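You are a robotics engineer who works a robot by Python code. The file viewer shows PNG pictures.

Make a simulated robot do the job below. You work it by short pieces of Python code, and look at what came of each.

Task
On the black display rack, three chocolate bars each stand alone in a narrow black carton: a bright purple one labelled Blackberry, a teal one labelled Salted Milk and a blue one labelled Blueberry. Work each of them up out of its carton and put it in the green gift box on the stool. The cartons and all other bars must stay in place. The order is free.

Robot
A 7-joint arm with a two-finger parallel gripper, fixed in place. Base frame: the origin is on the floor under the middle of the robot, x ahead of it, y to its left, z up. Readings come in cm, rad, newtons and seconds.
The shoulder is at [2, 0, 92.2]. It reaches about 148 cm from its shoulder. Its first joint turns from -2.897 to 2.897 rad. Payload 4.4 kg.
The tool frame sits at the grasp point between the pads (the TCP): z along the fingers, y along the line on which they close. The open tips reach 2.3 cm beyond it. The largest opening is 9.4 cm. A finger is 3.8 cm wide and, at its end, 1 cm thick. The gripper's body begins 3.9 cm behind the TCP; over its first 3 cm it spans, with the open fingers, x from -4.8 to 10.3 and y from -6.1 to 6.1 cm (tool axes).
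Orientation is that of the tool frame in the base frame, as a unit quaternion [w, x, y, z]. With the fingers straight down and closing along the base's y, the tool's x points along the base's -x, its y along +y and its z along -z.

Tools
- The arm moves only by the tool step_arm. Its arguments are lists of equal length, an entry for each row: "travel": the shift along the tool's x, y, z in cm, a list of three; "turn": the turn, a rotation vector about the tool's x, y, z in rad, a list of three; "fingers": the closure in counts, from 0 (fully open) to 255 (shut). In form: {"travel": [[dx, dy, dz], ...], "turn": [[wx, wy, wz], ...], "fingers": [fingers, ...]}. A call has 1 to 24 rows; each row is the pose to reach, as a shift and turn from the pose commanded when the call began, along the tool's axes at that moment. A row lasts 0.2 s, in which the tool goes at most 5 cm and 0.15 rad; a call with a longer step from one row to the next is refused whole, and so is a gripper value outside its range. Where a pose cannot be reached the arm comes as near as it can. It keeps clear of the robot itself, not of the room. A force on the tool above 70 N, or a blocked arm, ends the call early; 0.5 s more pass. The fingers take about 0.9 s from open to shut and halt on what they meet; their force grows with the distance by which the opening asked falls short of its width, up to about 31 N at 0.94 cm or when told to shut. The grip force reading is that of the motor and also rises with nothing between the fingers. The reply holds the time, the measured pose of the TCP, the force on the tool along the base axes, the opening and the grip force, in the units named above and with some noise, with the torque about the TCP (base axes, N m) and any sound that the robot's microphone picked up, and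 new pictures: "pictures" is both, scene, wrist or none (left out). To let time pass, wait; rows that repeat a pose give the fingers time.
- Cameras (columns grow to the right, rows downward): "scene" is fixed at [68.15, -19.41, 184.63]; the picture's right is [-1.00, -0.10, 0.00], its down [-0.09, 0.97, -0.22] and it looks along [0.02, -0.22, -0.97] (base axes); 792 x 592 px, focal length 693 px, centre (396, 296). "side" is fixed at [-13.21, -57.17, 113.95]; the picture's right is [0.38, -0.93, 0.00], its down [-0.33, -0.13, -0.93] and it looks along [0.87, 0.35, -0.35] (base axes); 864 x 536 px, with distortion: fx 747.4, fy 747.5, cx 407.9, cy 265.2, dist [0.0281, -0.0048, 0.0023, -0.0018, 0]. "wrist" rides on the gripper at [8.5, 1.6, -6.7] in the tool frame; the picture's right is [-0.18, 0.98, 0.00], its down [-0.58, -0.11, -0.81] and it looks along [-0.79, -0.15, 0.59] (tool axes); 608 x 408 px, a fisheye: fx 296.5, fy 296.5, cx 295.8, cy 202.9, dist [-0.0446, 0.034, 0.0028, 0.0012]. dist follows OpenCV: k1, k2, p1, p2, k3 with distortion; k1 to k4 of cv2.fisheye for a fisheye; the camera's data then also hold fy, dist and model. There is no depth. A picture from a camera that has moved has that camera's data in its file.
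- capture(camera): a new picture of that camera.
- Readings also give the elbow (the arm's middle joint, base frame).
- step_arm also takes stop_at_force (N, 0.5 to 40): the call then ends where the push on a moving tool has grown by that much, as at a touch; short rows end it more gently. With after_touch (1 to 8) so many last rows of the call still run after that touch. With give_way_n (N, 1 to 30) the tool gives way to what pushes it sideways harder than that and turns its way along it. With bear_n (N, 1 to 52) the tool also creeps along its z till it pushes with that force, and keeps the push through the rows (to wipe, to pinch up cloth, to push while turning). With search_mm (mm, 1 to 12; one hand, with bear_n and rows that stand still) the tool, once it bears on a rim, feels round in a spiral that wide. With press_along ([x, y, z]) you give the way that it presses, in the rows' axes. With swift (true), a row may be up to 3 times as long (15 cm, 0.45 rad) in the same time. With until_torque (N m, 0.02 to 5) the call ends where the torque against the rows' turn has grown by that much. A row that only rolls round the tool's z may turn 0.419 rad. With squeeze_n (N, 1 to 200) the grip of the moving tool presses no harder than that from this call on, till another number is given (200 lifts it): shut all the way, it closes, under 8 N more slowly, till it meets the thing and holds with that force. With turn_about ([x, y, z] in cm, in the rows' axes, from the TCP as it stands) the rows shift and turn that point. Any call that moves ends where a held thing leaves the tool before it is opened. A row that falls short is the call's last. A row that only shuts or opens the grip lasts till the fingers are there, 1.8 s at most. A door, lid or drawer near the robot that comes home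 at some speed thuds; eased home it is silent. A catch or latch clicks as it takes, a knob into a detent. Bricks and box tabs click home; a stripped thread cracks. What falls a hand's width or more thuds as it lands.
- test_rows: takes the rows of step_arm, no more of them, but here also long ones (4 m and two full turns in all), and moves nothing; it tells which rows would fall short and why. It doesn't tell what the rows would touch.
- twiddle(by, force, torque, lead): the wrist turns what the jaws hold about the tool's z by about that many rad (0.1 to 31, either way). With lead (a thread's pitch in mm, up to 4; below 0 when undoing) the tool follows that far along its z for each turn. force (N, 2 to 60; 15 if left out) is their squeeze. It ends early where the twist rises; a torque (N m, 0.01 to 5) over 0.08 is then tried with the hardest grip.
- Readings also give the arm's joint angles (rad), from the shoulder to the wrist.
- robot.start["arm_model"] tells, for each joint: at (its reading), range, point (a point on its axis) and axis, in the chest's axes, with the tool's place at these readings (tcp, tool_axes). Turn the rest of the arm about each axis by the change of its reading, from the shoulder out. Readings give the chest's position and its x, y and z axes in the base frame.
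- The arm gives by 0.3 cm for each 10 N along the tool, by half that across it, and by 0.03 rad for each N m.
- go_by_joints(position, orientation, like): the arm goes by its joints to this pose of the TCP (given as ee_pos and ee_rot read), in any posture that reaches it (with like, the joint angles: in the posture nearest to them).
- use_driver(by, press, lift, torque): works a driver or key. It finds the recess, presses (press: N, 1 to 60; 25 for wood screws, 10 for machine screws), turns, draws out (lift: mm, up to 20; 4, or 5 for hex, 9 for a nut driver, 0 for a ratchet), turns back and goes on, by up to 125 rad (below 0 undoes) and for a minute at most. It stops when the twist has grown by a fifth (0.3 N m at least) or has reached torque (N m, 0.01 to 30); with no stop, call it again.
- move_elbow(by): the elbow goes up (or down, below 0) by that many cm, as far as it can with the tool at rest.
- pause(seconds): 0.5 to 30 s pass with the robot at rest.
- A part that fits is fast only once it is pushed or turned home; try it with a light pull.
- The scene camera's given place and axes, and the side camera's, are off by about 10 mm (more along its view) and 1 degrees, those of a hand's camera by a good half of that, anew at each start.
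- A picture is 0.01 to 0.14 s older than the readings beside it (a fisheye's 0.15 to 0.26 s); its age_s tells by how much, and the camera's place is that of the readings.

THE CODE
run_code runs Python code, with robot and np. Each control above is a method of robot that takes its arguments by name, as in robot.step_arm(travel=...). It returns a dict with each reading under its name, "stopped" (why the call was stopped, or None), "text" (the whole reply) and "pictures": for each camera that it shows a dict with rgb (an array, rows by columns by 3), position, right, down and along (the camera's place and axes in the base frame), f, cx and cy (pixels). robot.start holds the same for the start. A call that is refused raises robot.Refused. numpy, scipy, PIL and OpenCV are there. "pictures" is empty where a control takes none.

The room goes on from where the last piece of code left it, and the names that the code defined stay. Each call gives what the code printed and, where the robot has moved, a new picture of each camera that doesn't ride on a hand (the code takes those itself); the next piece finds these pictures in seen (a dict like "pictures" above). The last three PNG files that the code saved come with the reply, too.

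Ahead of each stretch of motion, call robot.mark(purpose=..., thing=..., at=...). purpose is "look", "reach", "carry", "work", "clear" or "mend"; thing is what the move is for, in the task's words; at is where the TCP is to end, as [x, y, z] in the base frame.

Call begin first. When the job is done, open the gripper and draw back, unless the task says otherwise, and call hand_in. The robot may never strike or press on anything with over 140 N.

Request:
begin()

```text
The code runs in /workdir/runs/start0.
time_s: 0.0
ee_pos: [80.78, 26.05, 103.98]
ee_rot: [0.0, 0.0, 1.0, 0.001]
force: [-0.2, 0.1, 1.0]
wrist_torque: [0.0, 0.0, -0.01]
grip_width: 9.42
finger_force: 0.0
joint angles: [-0.318, 0.251, 0.234, 1.679, 0.0, 0.977, 0.318]
elbow: [29.02, 9.09, 152.66]
chest position: [0.07, -0.04, 92.31]
chest axes: [[1.0, 0.0002, 0.0], [-0.0002, 1.0, 0.0], [0.0, 0.0, 1.0]]
at 0 s; pictures: scene, side
```

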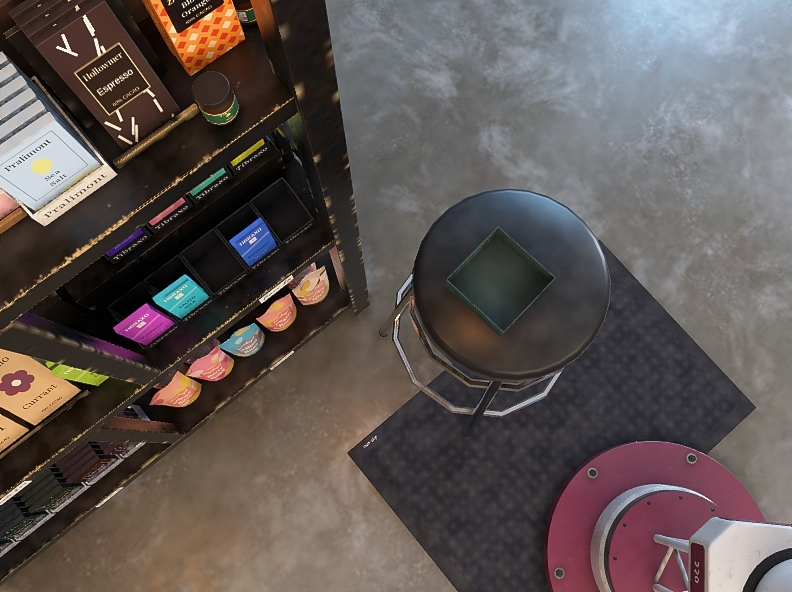

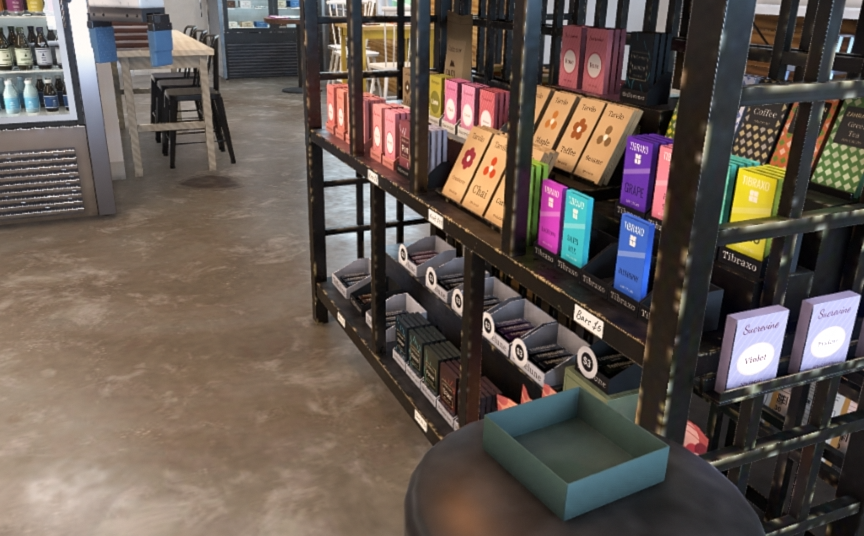

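```python
import cv2, json
from PIL import Image
S=robot.start
print({k:(v if k not in('pictures','text') else None) for k,v in S.items()})
for k,p in S['pictures'].items():
    print(k,{a:b for a,b in p.items() if a!='rgb'})
def crop(img,box,s,name):
    im=Image.fromarray(img).crop(box); im=im.resize((int(im.width*s),int(im.height*s)),Image.LANCZOS); im.save(name)
sc=S['pictures']['scene']; sd=S['pictures']['side']
crop(sc['rgb'],(80,130,360,380),4,'a.png')
crop(sd['rgb'],(490,100,790,380),4,'b.png')
w=robot.capture(camera='wrist')
print({a:b for a,b in w['pictures']['wrist'].items() if a!='rgb'})
crop(w['pictures']['wrist']['rgb'],(0,0,608,408),2,'c.png')
```

```text
{'stopped': None, 'text': None, 'time_s': 0.0, 'ee_pos': [80.78, 26.05, 103.98], 'ee_rot': [0.0, 0.0, 1.0, 0.001], 'force': [-0.2, 0.1, 1.0], 'wrist_torque': [0.0, 0.0, -0.01], 'grip_width': 9.42, 'finger_force': 0.0, 'joint angles': [-0.318, 0.251, 0.234, 1.679, 0.0, 0.977, 0.318], 'elbow': [29.02, 9.09, 152.66], 'chest position': [0.07, -0.04, 92.31], 'chest axes': [[1.0, 0.0002, 0.0], [-0.0002, 1.0, 0.0], [0.0, 0.0, 1.0]], 'pictures': None, 'arm_model': {'at': [-0.318, 0.25203, 0.23353, 1.67866, -0.00017, 0.97738, 0.31782], 'range': [[-2.86234, 2.86234], [-1.46608, 2.05949], [-0.45379, 1.65806], [0.03491, 2.56563], [-2.86234, 2.86234], [-2.00713, 2.00713], [-3.00197, 3.00197]], 'point': [[2.0, 0.0, -22.19], [2.0, 0.0, 0.0], [10.01, 2.64, 32.73], [29.1, 8.92, 60.34], [47.43, 14.95, 53.23], [80.84, 25.95, 29.5], [80.84, 25.95, 22.5]], 'axis': [[0.0, 0.0, -1.0], [-0.3127, 0.9499, 0.0], [-0.3127, 0.9499, 0.0], [-0.3127, 0.9499, 0.0], [0.7874, 0.2592, -0.5592], [-0.3127, 0.9498, -0.0001], [0.0, -0.0001, -1.0]], 'slides': [False, False, False, False, False, False, False], 'tcp': [80.84, 25.95, 11.8], 'tool_axes':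 [[-1.0, -0.0002, 0.0], [-0.0002, 1.0, -0.0001], [0.0, -0.0001, -1.0]]}}
scene {'position': array([ 68.15, -19.41, 184.63]), 'right': array([-0.9953, -0.0968,  0.    ]), 'down': array([-0.0944,  0.9703, -0.2229]), 'along': array([ 0.0216, -0.2218, -0.9748]), 'f': 693.2, 'cx': 396.0, 'cy': 296.0, 'age_s': 0.078}
wrist {'position': array([ 72.24,  27.63, 110.71]), 'right': array([ 1.829e-01,  9.832e-01, -7.000e-04]), 'down': array([ 0.5813, -0.1076,  0.8066]), 'along': array([ 0.7929, -0.1479, -0.5911]), 'f': 296.5, 'cx': 295.8, 'cy': 202.9, 'fy': 296.5, 'dist': array([-0.0446,  0.034 ,  0.0028,  0.0012]), 'model': 'fisheye', 'age_s': 0.238}
side {'position': array([-13.21, -57.17, 113.95]), 'right': array([ 0.3752, -0.9269,  0.    ]), 'down': array([-0.3291, -0.1332, -0.9349]), 'along': array([ 0.8666,  0.3508, -0.355 ]), 'f': 747.4, 'cx': 407.9, 'cy': 265.2, 'fy': 747.5, 'dist': array([ 0.0281, -0.0048,  0.0023, -0.0018,  0.    ]), 'model': 'radial', 'age_s': 0.088}
{'position': array([ 72.24,  27.63, 110.71]), 'right': array([ 1.829e-01,  9.832e-01, -7.000e-04]), 'down': array([ 0.5813, -0.1076,  0.8066]), 'along': array([ 0.7929, -0.1479, -0.5911]), 'f': 296.5, 'cx': 295.8, 'cy': 202.9, 'fy': 296.5, 'dist': array([-0.0446,  0.034 ,  0.0028,  0.0012]), 'model': 'fisheye', 'age_s': 0.238}
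at 0 s; pictures: a.png, b.png, c.png
```

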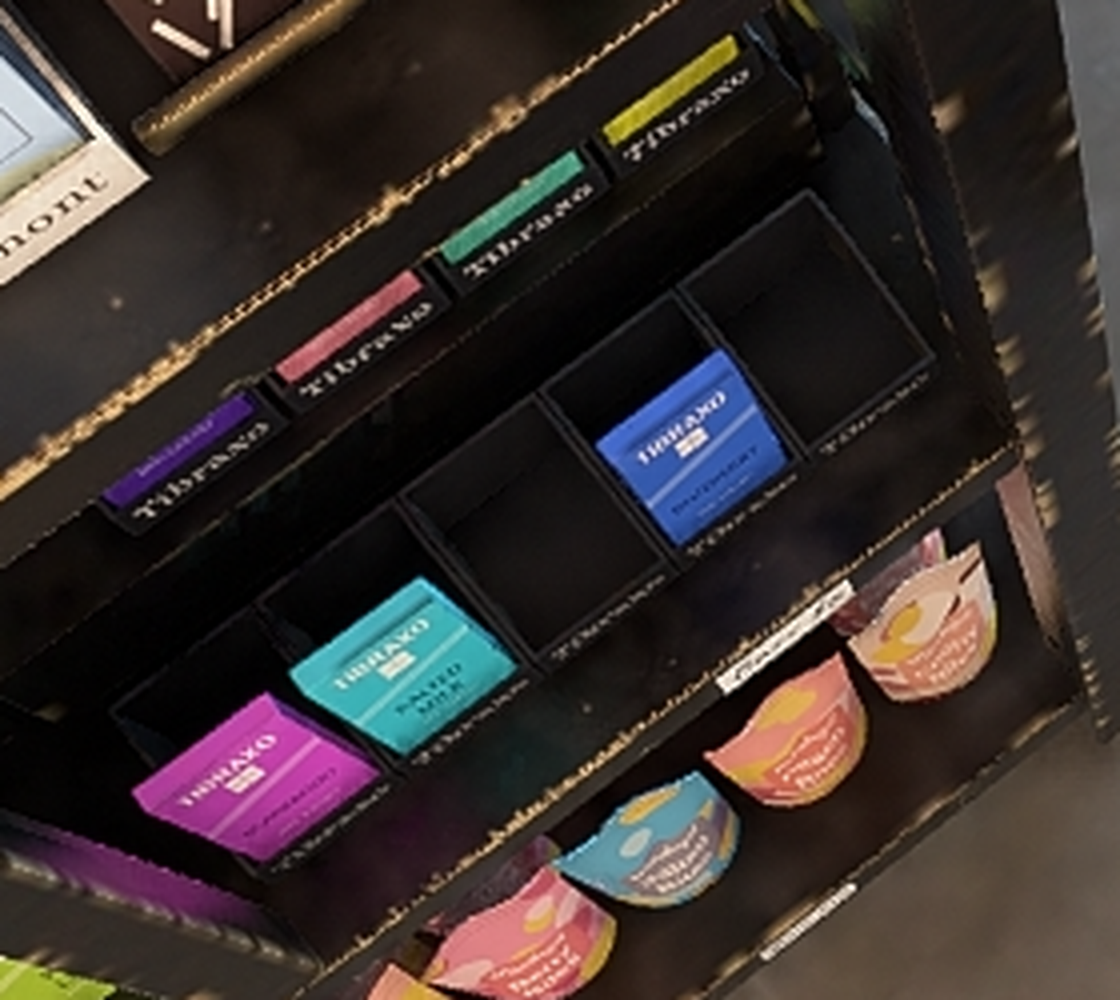

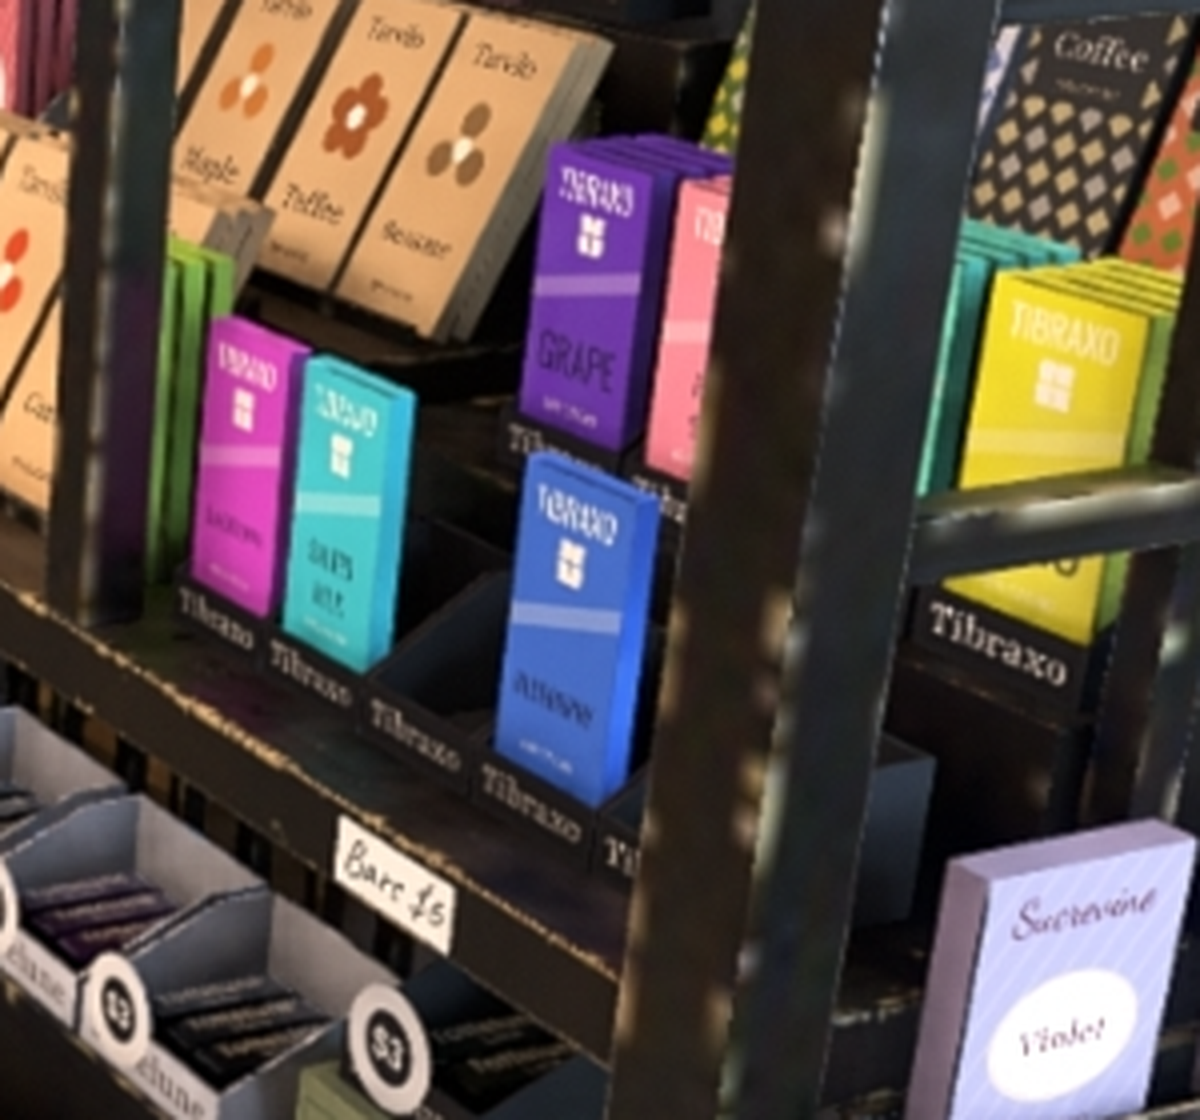

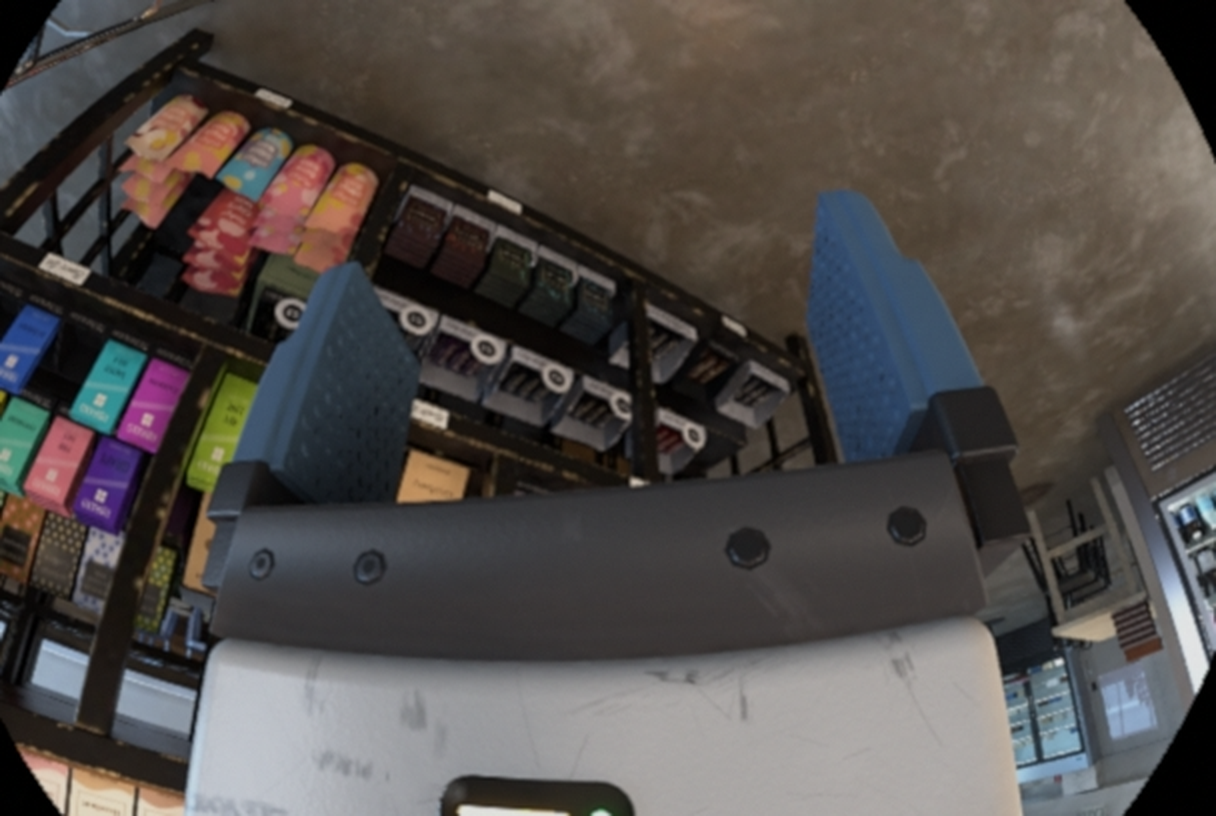

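```python
w0=w['pictures']['wrist']
def Rc(c): return np.array([c['right'],c['down'],c['along']],float)
def ray(c,uv):
    K=np.array([[c['f'],0,c['cx']],[0,c.get('fy',c['f']),c['cy']],[0,0,1]])
    p=np.array(uv,float).reshape(1,1,2)
    m=c.get('model')
    if m=='fisheye':
        x=(uv[0]-c['cx'])/c['f']; y=(uv[1]-c['cy'])/c['fy']; td=np.hypot(x,y); t=td; k=c['dist']
        for _ in range(50):
            f=t*(1+k[0]*t**2+k[1]*t**4+k[2]*t**6+k[3]*t**8)-td
            t-=f/(1+3*k[0]*t**2+5*k[1]*t**4+7*k[2]*t**6+9*k[3]*t**8)
        d=np.array([np.sin(t)*x/td,np.sin(t)*y/td,np.cos(t)])
    else:
        n=cv2.undistortPoints(p,K,np.array(c.get('dist',np.zeros(5)),float)).ravel(); d=np.array([n[0],n[1],1])
    d=Rc(c).T@d
    return np.array(c['position'],float),d/np.linalg.norm(d)
def proj(c,P):
    P=np.atleast_2d(np.array(P,float)); q=(P-c['position'])@Rc(c).T
    if c.get('model')=='fisheye':
        r=np.hypot(q[:,0],q[:,1]); t=np.arctan2(r,q[:,2]); k=c['dist']
        td=t*(1+k[0]*t**2+k[1]*t**4+k[2]*t**6+k[3]*t**8)
        return np.c_[c['cx']+c['f']*td*q[:,0]/r,c['cy']+c['fy']*td*q[:,1]/r]
    K=np.array([[c['f'],0,c['cx']],[0,c.get('fy',c['f']),c['cy']],[0,0,1]])
    return cv2.projectPoints(q,np.zeros(3),np.zeros(3),K,np.array(c.get('dist',np.zeros(5)),float))[0].reshape(-1,2)
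def tri(*obs):
    A=np.zeros((3,3));b=np.zeros(3);rs=[ray(c,uv) for c,uv in obs]
    for o,d in rs:
        M=np.eye(3)-np.outer(d,d);A+=M;b+=M@o
    P=np.linalg.solve(A,b)
    return P,[round(float(np.linalg.norm(np.cross(P-o,d))),2) for o,d in rs]
def onz(c,uv,z):
    o,d=ray(c,uv); return o+d*(z-o[2])/d[2]
np.set_printoptions(precision=2,suppress=True)
A=lambda x,y:(80+x/4-.5,130+y/4-.5)
B=lambda x,y:(490+x/4-.5,100+y/4-.5)
pts={
'pur TL front':(A(137,808),B(213,322)),'pur TR front':(A(275,712),B(300,353)),'pur TR back':(A(266,692),B(315,347)),
'pur BL':(A(258,862),B(192,578)),'pur BR':(A(381,773),B(266,617)),
'teal TL f':(A(297,688),B(312,360)),'teal TR f':(A(430,596),B(398,398)),'teal TR b':(A(422,577),B(416,391)),
'teal BL':(A(402,755),B(283,628)),'teal BR':(A(518,668),B(364,672)),
'blue TL f':(A(604,457),B(529,458)),'blue TR f':(A(729,367),B(637,500)),'blue TR b':(A(721,349),B(658,492)),
'blue BL':(A(680,546),B(495,750)),'blue BR':(A(790,462),B(593,806)),
'tag TL':(A(715,677),B(338,815)),'tag TR':(A(847,580),B(455,888)),'tag BR':(A(853,603),B(449,955)),
'box a':((498,227),(668,446)),'box b':((555,278),(567,484)),'box c':((502,335),(483,417)),'box d':((446,280),(579,387)),
}
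for k,(a,b) in pts.items():
    print(k,*tri((sc,a),(sd,b)))
crop(sc['rgb'],(400,170,630,400),4,'a.png')
crop(sd['rgb'],(390,340,790,536),3,'b.png')
g=(255*(sd['rgb']/255.)**0.55).astype(np.uint8)
crop(g,(280,0,864,536),2,'c.png')
```

```text
pur TL front [111.67 -32.42  82.27] [0.79, 0.79]
pur TR front [107.23 -36.75  82.39] [0.55, 0.55]
pur TR back [107.59 -37.36  82.63] [0.62, 0.62]
pur BL [111.21 -32.27  70.75] [0.73, 0.73]
pur BR [106.69 -36.44  71.02] [0.72, 0.72]
teal TL f [106.51 -37.56  82.4 ] [0.73, 0.73]
teal TR f [102.15 -41.67  82.36] [0.66, 0.66]
teal TR b [102.48 -42.3   82.63] [0.67, 0.67]
teal BL [105.99 -37.3   70.88] [0.72, 0.72]
teal BR [101.72 -41.41  71.02] [0.73, 0.73]
blue TL f [ 96.37 -47.56  82.29] [0.87, 0.87]
blue TR f [ 92.1  -51.66  82.42] [0.79, 0.79]
blue TR b [ 92.46 -52.29  82.68] [0.78, 0.78]
blue BL [ 95.78 -47.37  70.84] [0.73, 0.73]
blue BR [ 91.62 -51.43  70.91] [0.78, 0.78]
tag TL [ 94.04 -42.22  68.04] [0.95, 0.95]
tag TR [ 89.01 -47.2   68.01] [0.8, 0.8]
tag BR [ 89.17 -47.04  65.17] [0.63, 0.63]
box a [ 54.33 -58.08  71.6 ] [0.77, 0.77]
box b [ 44.22 -50.05  71.87] [0.69, 0.69]
box c [ 52.39 -39.7   71.52] [0.59, 0.59]
box d [ 62.38 -47.99  71.59] [0.7, 0.7]
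at 0 s; pictures: a.png, b.png, c.png
```

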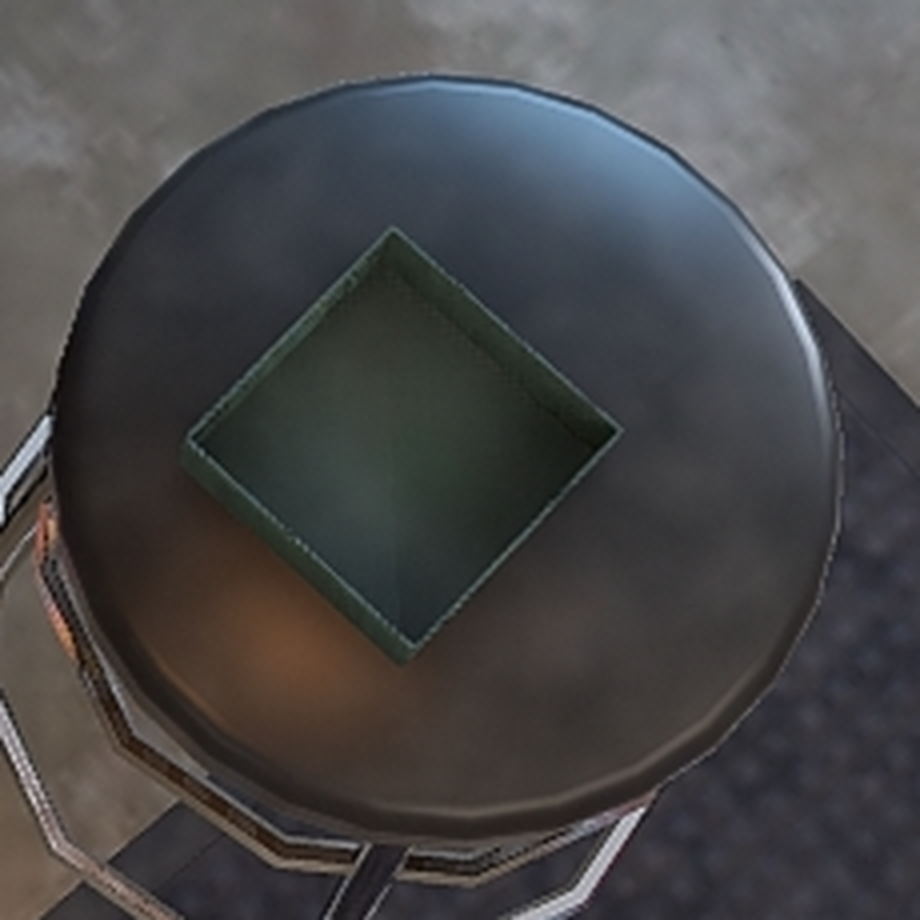

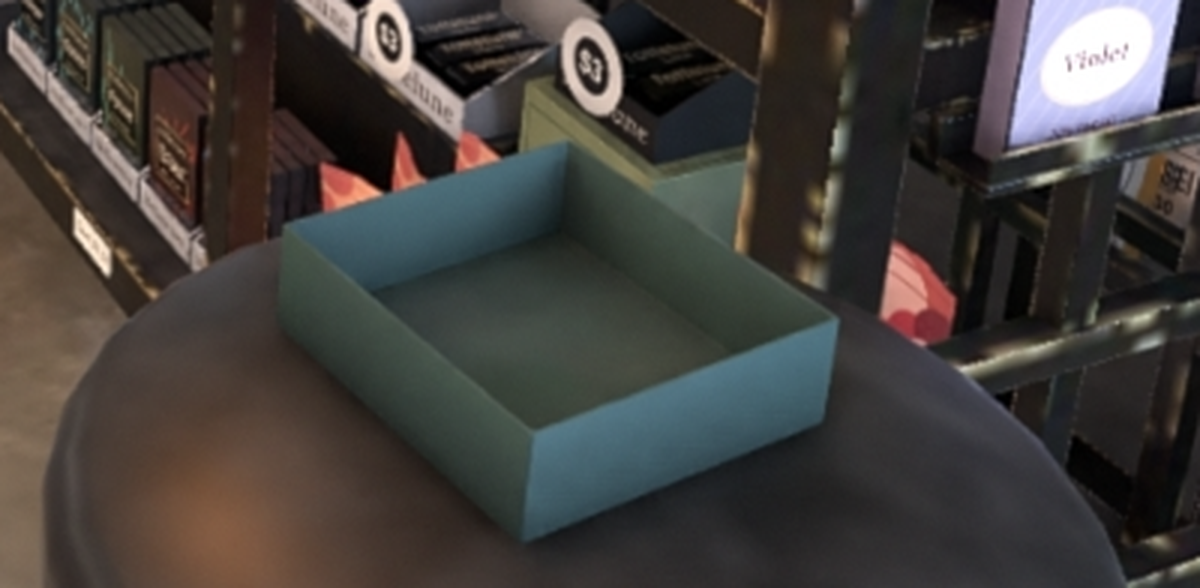

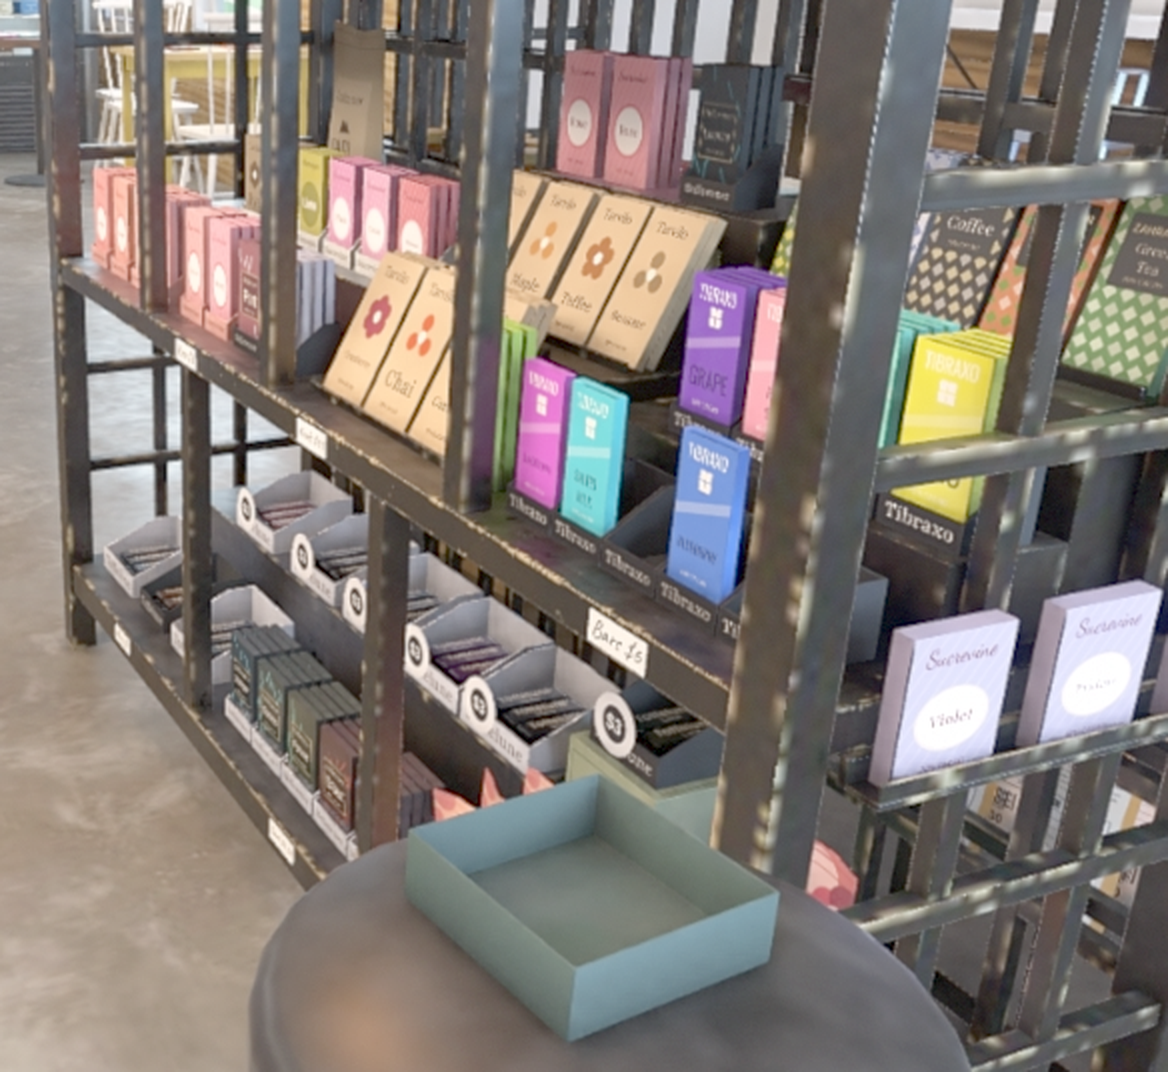

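```python
def avg(cam,n=8):
    ims=[robot.capture(camera=cam)['pictures'][cam] for _ in range(n)]
    c=dict(ims[-1]); c['rgb']=np.mean([i['rgb'].astype(float) for i in ims],0).round().astype(np.uint8); return c
sc=avg('scene'); sd=avg('side'); w0=avg('wrist')
gam=lambda im,g=0.55:(255*(im/255.)**g).astype(np.uint8)
crop(gam(sc['rgb']),(0,0,400,480),3,'a.png')
crop(gam(w0['rgb'],0.7),(0,100,200,408),4,'b.png')
crop(gam(sd['rgb'],0.7),(60,0,220,100),6,'c.png')
print(robot.capture(camera='side')['text'])
```

```text
taken
at 0 s; pictures: a.png, b.png, c.png
```

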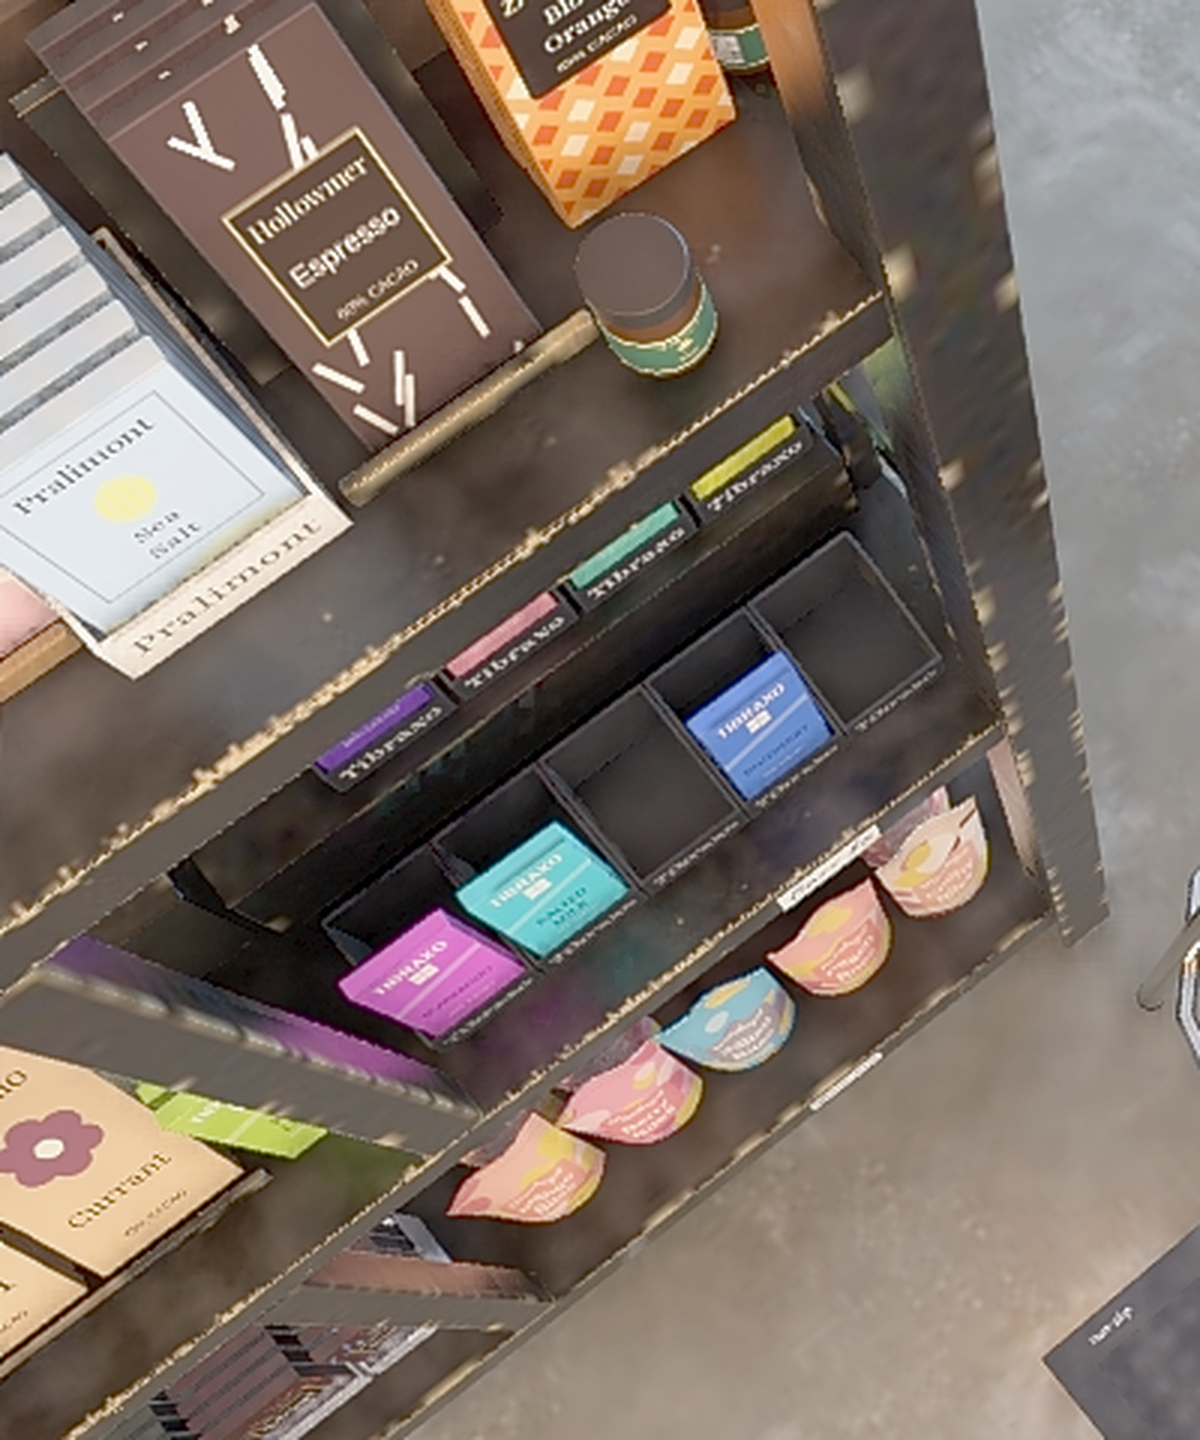

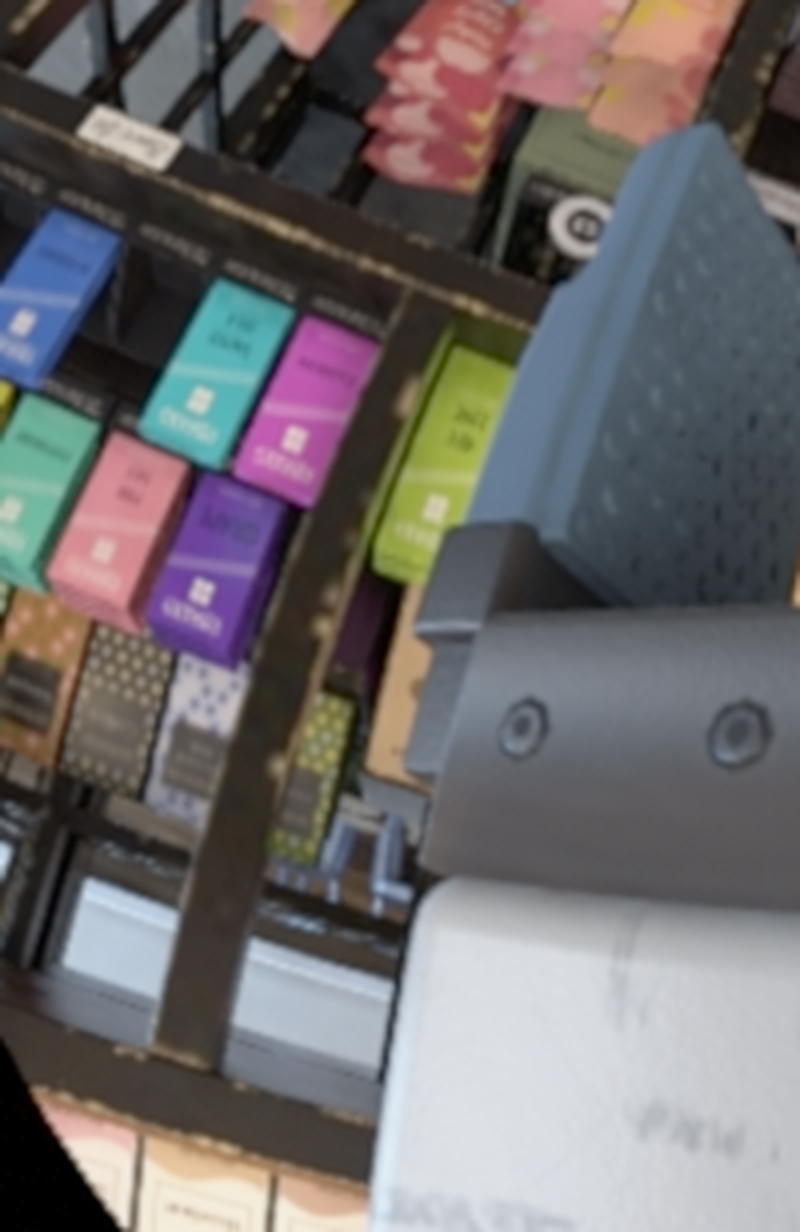

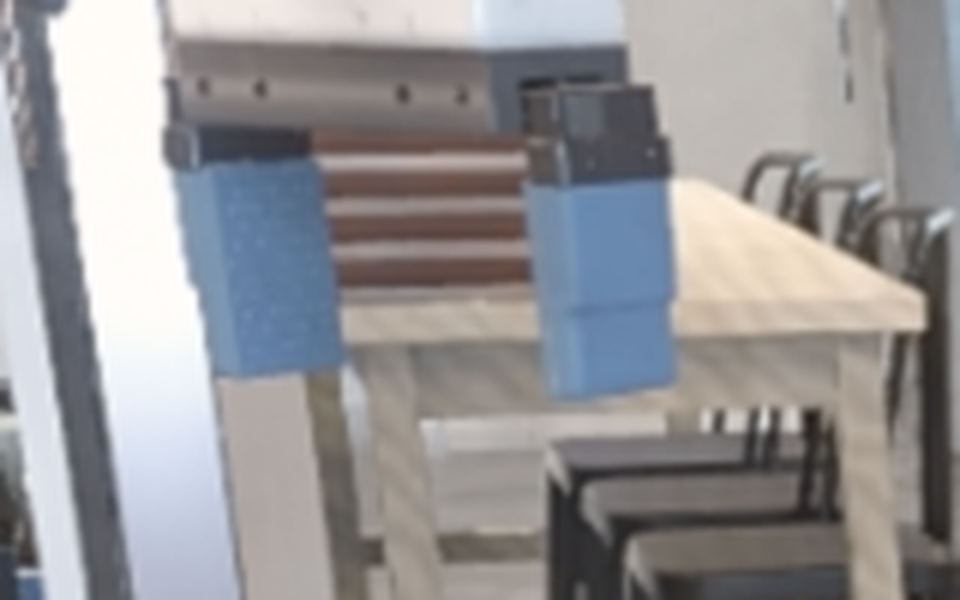

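```python
from PIL import ImageDraw
def grid(img,box,s,name=None,step=10,g=0.7):
    im=Image.fromarray(gam(img,g)).crop(box); im=im.resize((im.width*s,im.height*s),Image.BICUBIC)
    d=ImageDraw.Draw(im)
    for x in range((box[0]//step+1)*step,box[2],step):
        X=(x-box[0]+.5)*s; d.line([X,0,X,8],fill='yellow'); d.text((X+2,8),str(x),fill='yellow')
    for y in range((box[1]//step+1)*step,box[3],step):
        Y=(y-box[1]+.5)*s; d.line([0,Y,8,Y],fill='yellow'); d.text((10,Y-4),str(y),fill='yellow')
    if name: im.save(name)
    return im
grid(sc['rgb'],(530,420,792,592),4,'a.png',20)
grid(sd['rgb'],(520,165,670,345),7,'b.png')
grid(sc['rgb'],(105,205,305,355),6,'c.png')
print(proj(sc,[[0,0,0],[0,0,2],[2,0,70]]))
tips=[[80.78+a,26.05+b,103.98-2.3] for a in(-1.9,1.9) for b in (-5.7,-4.7,4.7,5.7)]
print((proj(sd,tips)-[60,0]+.5)*6)
print((proj(w0,tips)+.5)*2)
```

```text
[[658.44 560.31]
 [661.41 561.51]
 [814.25 627.07]]
[[579.38 415.77]
 [546.45 413.96]
 [245.93 397.45]
 [214.9  395.74]
 [679.48 400.88]
 [647.23 399.18]
 [352.69 383.58]
 [322.25 381.96]]
[[320.04 285.58]
 [357.66 276.47]
 [818.91 208.4 ]
 [866.56 205.83]
 [390.4  390.16]
 [424.34 385.5 ]
 [805.26 340.63]
 [844.6  336.77]]
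at 0 s; pictures: a.png, b.png, c.png
```

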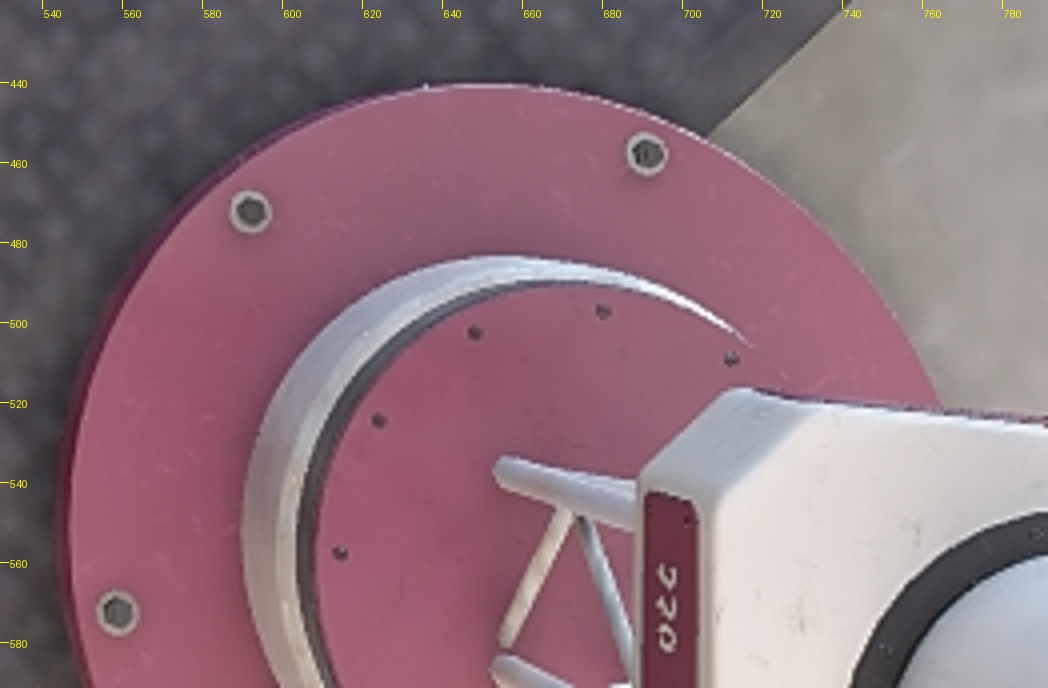

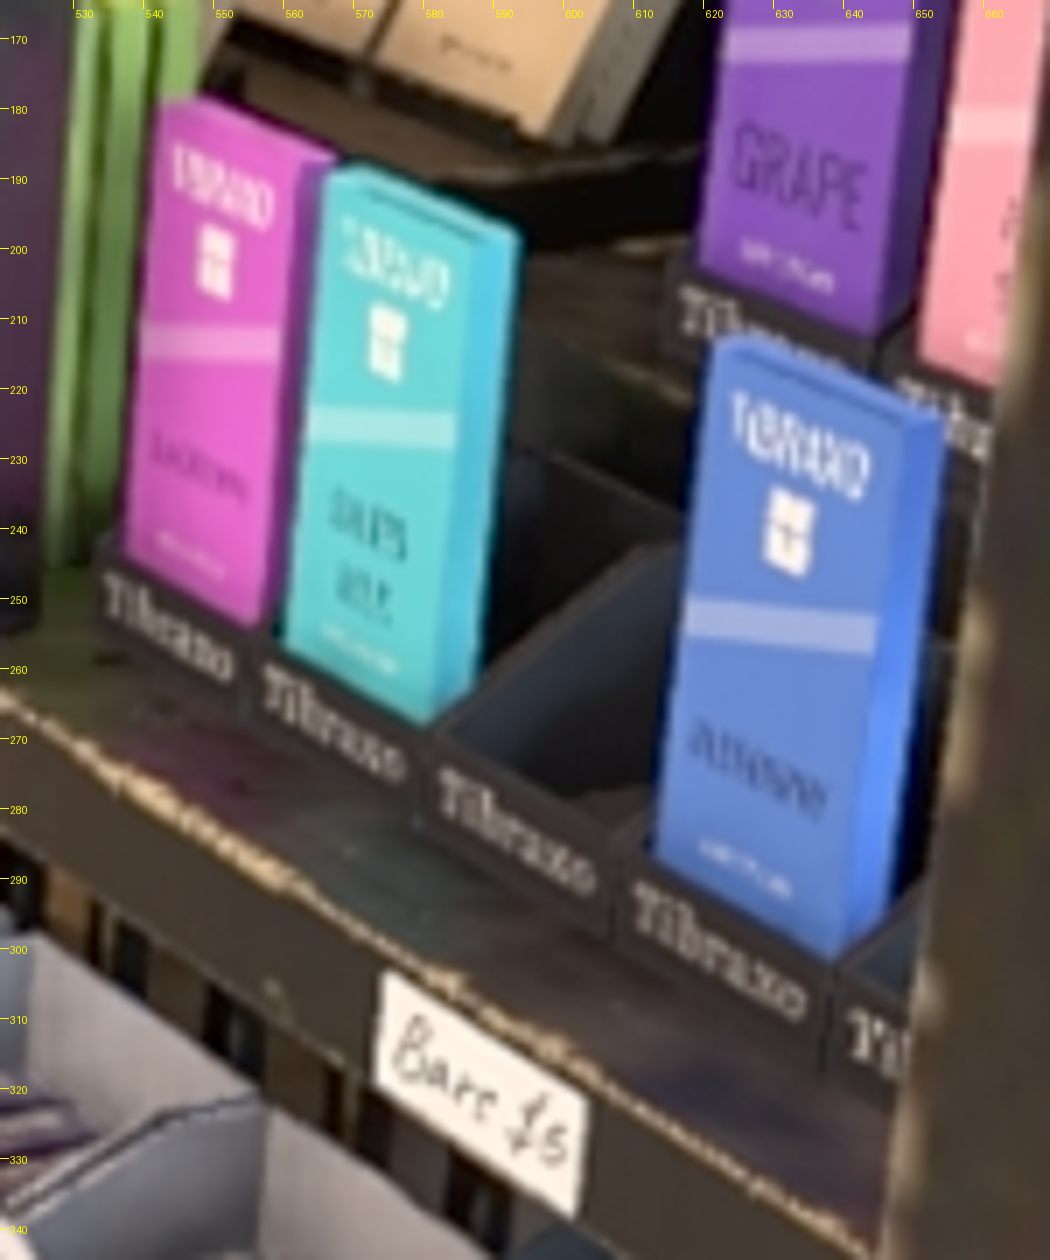

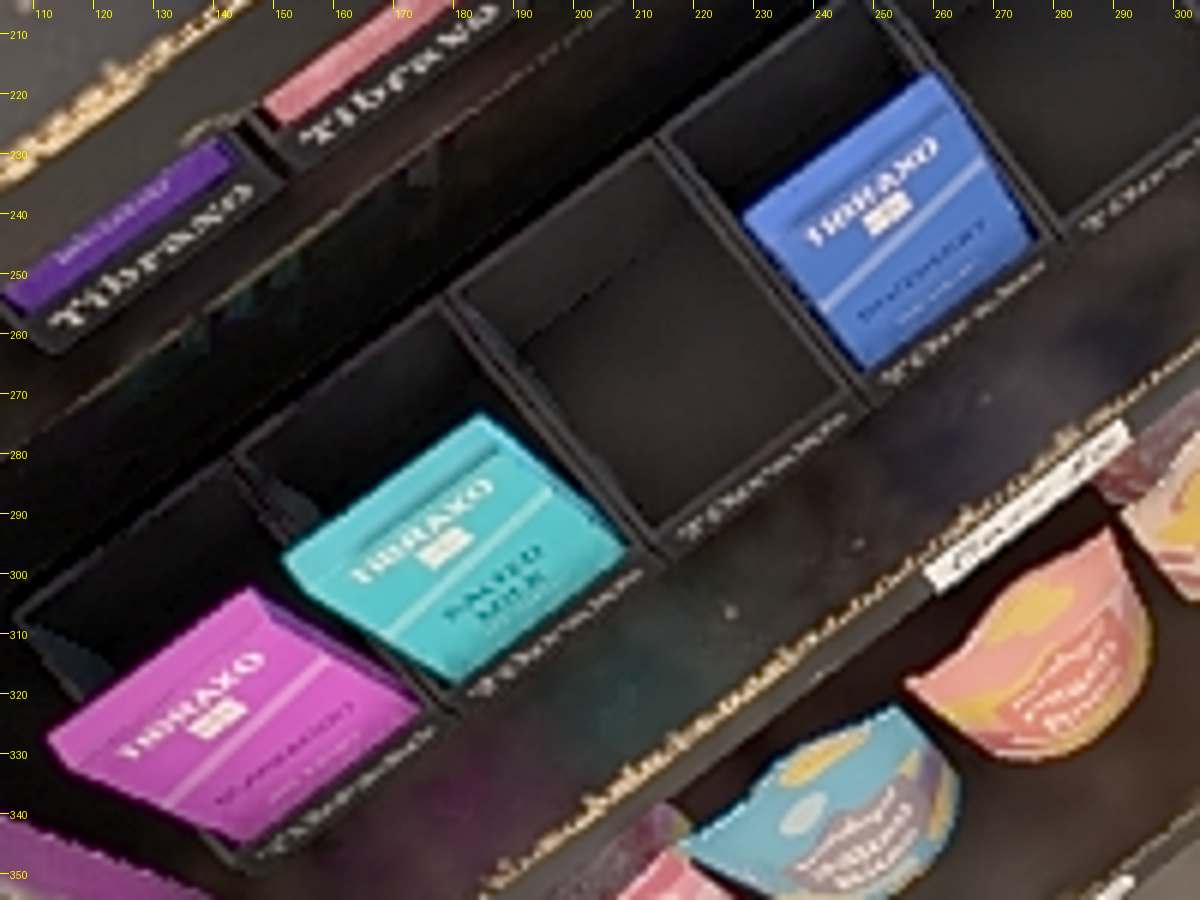

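```python
from scipy.optimize import least_squares
from scipy.spatial.transform import Rotation as Rot
def G(x0,y0,s): return lambda x,y:(x0+x/s,y0+y/s)
gs=G(105,205,6); gd=G(520,165,7); gw=G(0,100,4); gb=G(400,170,4); gb2=G(390,340,3); gf=G(60,0,6); g3=G(0,0,3); g2=G(280,0,2); gB=G(490,100,4); gw2=G(0,0,2); gbase=G(530,420,4)
def tool(r):
    q=r['ee_rot']; return np.array(r['ee_pos'],float),Rot.from_quat([q[1],q[2],q[3],q[0]]).as_matrix()
cams={'sc':sc,'sd':sd,'w0':w0}
obs={
'pL':{'sc':gs(217,719),'sd':gd(215,262),'w0':gw(294,440)},
'tL':{'sc':gs(446,547),'sd':gd(387,343),'w0':gw(200,400)},
'bL':{'sc':gs(887,212),'sd':gd(789,531),'w0':gw(23,324)},
'gL':{'sd':gB(592,238),'w0':gw(202,592)},
'tag':{'sc':gs(1027,506),'sd':gd(481,1093),'w0':gw(129,138)},
'pBR':{'sc':gs(423,708),'sd':gd(256,629),'w0':gw(309,313)},
'tBL':{'sc':gs(455,688),'sd':gd(283,649),'w0':gw(296,309)},
'tBR':{'sc':gs(629,552),'sd':gd(426,727),'w0':gw(219,277)},
'bBL':{'sc':gs(866,373),'sd':gd(652,858),'w0':gw(124,237)},
'bBR':{'sc':gs(1038,240),'sd':gd(833,960),'w0':gw(54,207)},
'pBL':{'sc':gs(243,846),'sd':gd(125,558)},
'pTLb':{'sc':gs(45,739),'sd':gd(203,95)},
'tTLb':{'sc':gs(280,559),'sd':gd(370,163)},
'tTRb':{'sc':gs(481,411),'sd':gd(522,233)},
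'bTLb':{'sc':gs(742,208),'sd':gd(757,332)},
'bTRb':{'sc':gs(929,69),'sd':gd(951,418)},
'boxa':{'sc':gb(393,227),'sd':gb2(838,319)},
'boxb':{'sc':gb(623,431),'sd':gb2(534,433)},
'boxc':{'sc':gb(414,652),'sd':gb2(284,224)},
'boxd':{'sc':gb(187,440),'sd':gb2(567,141)},
'boxc0':{'sc':gb(404,667),'sd':gb2(280,324)},
'postL':{'sc':g3(482,1115),'w0':gw(408,284)},
}
known=[('sd',[80.78-1.9,26.05+4.7,101.68],gf(243,378)),('sd',[80.78+1.9,26.05+4.7,101.68],gf(345,367)),
       ('sd',[80.78-1.9,26.05-5.7,101.68],gf(580,400)),('sd',[80.78+1.9,26.05-5.7,101.68],gf(677,385)),('sd',[80.78-1.9,26.05-4.7,101.68],gf(548,398)),('sd',[80.78-1.9,26.05+5.7,101.68],gf(214,377))]
bolts=[gbase(251,212),gbase(647,154),gbase(118,613)]
def adj(c,p):
    c=dict(c); R=Rc(c).T; c['position']=np.array(c['position'])+R@p[:3]; R=R@Rot.from_rotvec(p[3:]).as_matrix()
    c['right'],c['down'],c['along']=R.T; return c
def cam(k,x): return adj(cams[k],x[0:6] if k.startswith('sc') else x[6:12] if k.startswith('sd') else x[12:18])
def BA(verbose=True):
    names=list(obs)
    x0=np.r_[np.zeros(18),np.concatenate([tri(*[(cams[k],uv) for k,uv in obs[n].items()])[0] for n in names]),27,-0.96,3]
    def res(x):
        C={k:cam(k,x) for k in cams}; r=[]
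        r+=list(x[:18]/np.array([.6,.6,1.0,.01,.01,.01]*2+[.35,.35,.5,.006,.006,.006]))
        P={n:x[18+3*i:21+3*i] for i,n in enumerate(names)}
        for n in names:
            for k,uv in obs[n].items(): r+=list((proj(C[k],P[n])[0]-uv)/0.5)
        for k,p,uv in known: r+=list((proj(C[k],p)[0]-uv)/(1.0 if k[0]=='s' else 2.0))
        R,a,z=x[-3:]
        for da,uv in zip((0,-np.pi/3,np.pi/3),bolts): r+=list((proj(C['sc'],[R*np.cos(a+da),R*np.sin(a+da),z])[0]-uv)/0.5)
        r.append((z-3)/1.)
        for grp in (['boxa','boxb','boxc','boxd'],['pL','tL','bL'],['pBR','tBL','tBR','bBL','bBR','pBL']):
            zz=np.array([P[n][2] for n in grp]); r+=list((zz-zz.mean())/0.05)
        return np.array(r)
    s=least_squares(res,x0); x=s.x
    cov=np.linalg.inv(s.jac.T@s.jac); sd_=np.sqrt(np.diag(cov))
    P={n:x[18+3*i:21+3*i] for i,n in enumerate(names)}
    if verbose:
        print('cost',s.cost,len(s.fun)-len(x)); print((x[:18].reshape(3,6)*[1,1,1,57.3,57.3,57.3])); print(x[-3:])
        for i,n in enumerate(names): print(n,P[n],sd_[18+3*i:21+3*i])
    return x,P
X,P=BA()
C={k:cam(k,X) for k in cams}
u=P['pL']-P['bL']; u[2]=0; u/=np.linalg.norm(u); n=np.array([u[1],-u[0],0]); ez=np.array([0,0,1.])
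print('u',u,'n',n,np.degrees(np.arctan2(u[1],u[0])))
O=P['tL'].copy(); O[2]=0
RK=lambda p:np.array([(p-O)@u,(p-O)@n,p[2]])
for k in P: print(k,RK(P[k]))
def onn(c,uv,d):
    o,r=ray(c,uv); return o+r*(d-(o-O)@n)/(r@n)
df=RK(P['tag'])[1]
for nm,uv in {'upper top R':g3(880,292),'upper top L':g3(0,925),'upper bot R':g3(893,335),'upper bot L':g3(45,960),'shelf R':g3(1000,722),'postL R':g3(482,1115),'postL L':g3(428,1160)}.items(): print(nm,RK(onn(C['sc'],uv,df)))
for nm,uv in {'postL top R':gw(152,1050),'postL top L':gw(222,1075)}.items(): print(nm,RK(onn(C['w0'],uv,df)))
for a,b in ('ab','bc','cd','da'): print(a,b,np.linalg.norm(P['box'+a]-P['box'+b]))
```

```text
cost 17.11685681958911 69
[[-0.2   0.42  0.94 -0.21  0.23  0.13]
 [-0.04  0.03 -0.58 -0.07  0.19 -0.42]
 [-0.04  0.29 -0.1  -0.32 -0.33 -0.06]]
[25.72 -0.81  2.74]
pL [108.46 -34.38  79.25] [0.46 0.32 0.32]
tL [103.41 -39.38  79.24] [0.44 0.34 0.32]
bL [ 93.4  -49.39  79.22] [0.41 0.37 0.32]
gL [113.43 -47.19  86.78] [0.53 0.4  0.34]
tag [ 91.15 -44.66  66.54] [0.4  0.35 0.38]
pBR [106.21 -36.44  70.76] [0.46 0.33 0.37]
tBL [105.45 -37.17  70.73] [0.46 0.34 0.37]
tBR [101.2  -41.37  70.77] [0.44 0.35 0.37]
bBL [ 95.43 -47.17  70.74] [0.42 0.37 0.37]
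bBR [ 91.13 -51.43  70.76] [0.4  0.38 0.37]
pBL [110.45 -32.25  70.74] [0.48 0.33 0.37]
pTLb [111.36 -33.09  82.55] [0.49 0.32 0.33]
tTLb [106.36 -38.09  82.61] [0.46 0.34 0.32]
tTRb [102.02 -42.31  82.52] [0.44 0.35 0.32]
bTLb [ 96.27 -48.12  82.53] [0.42 0.37 0.32]
bTRb [ 92.1  -52.33  82.39] [0.4  0.38 0.32]
boxa [ 54.11 -58.02  71.48] [0.34 0.36 0.33]
boxb [ 44.11 -49.96  71.54] [0.33 0.3  0.32]
boxc [ 52.25 -39.74  71.56] [0.3  0.24 0.32]
boxd [ 62.12 -47.84  71.5 ] [0.32 0.31 0.32]
boxc0 [ 52.03 -39.82  67.67] [0.3  0.24 0.34]
postL [107.93 -28.5   68.63] [0.46 0.32 0.42]
u [0.71 0.71 0.  ] n [ 0.71 -0.71  0.  ] 44.90595388162132
pL [ 7.11  0.02 79.25]
tL [ 0.    0.   79.24]
bL [-14.16   0.02  79.22]
gL [ 1.59 12.6  86.78]
tag [-12.41  -4.92  66.54]
pBR [ 4.06 -0.11 70.76]
tBL [ 3.01 -0.12 70.73]
tBR [-2.96 -0.15 70.77]
bBL [-11.15  -0.11  70.74]
bBR [-17.2   -0.13  70.76]
pBL [10.02 -0.08 70.74]
pTLb [10.08  1.16 82.55]
tTLb [ 3.    1.17 82.61]
tTRb [-3.05  1.09 82.52]
bTLb [-11.22   1.15  82.53]
bTRb [-17.15   1.19  82.39]
boxa [-48.07 -21.6   71.48]
boxb [-49.46 -34.37  71.54]
boxc [-36.48 -35.87  71.56]
boxd [-35.21 -23.16  71.5 ]
boxc0 [-36.7  -35.96  67.67]
postL [10.88 -4.51 68.63]
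upper top R [-25.31  -4.92 118.27]
upper top L [  9.84  -4.92 118.84]
upper bot R [-25.34  -4.92 115.14]
upper bot L [ 10.51  -4.92 115.1 ]
shelf R [-25.21  -4.92  68.68]
postL R [10.68 -4.92 70.08]
postL L [14.46 -4.92 69.62]
postL top R [ 11.    -4.92 115.3 ]
postL top L [ 14.68  -4.92 115.42]
a b 12.843243224484455
b c 13.06575012104924
c d 12.769483614842724
d a 12.953111349531065
at 0 s; pictures: none, as the robot has not moved
```

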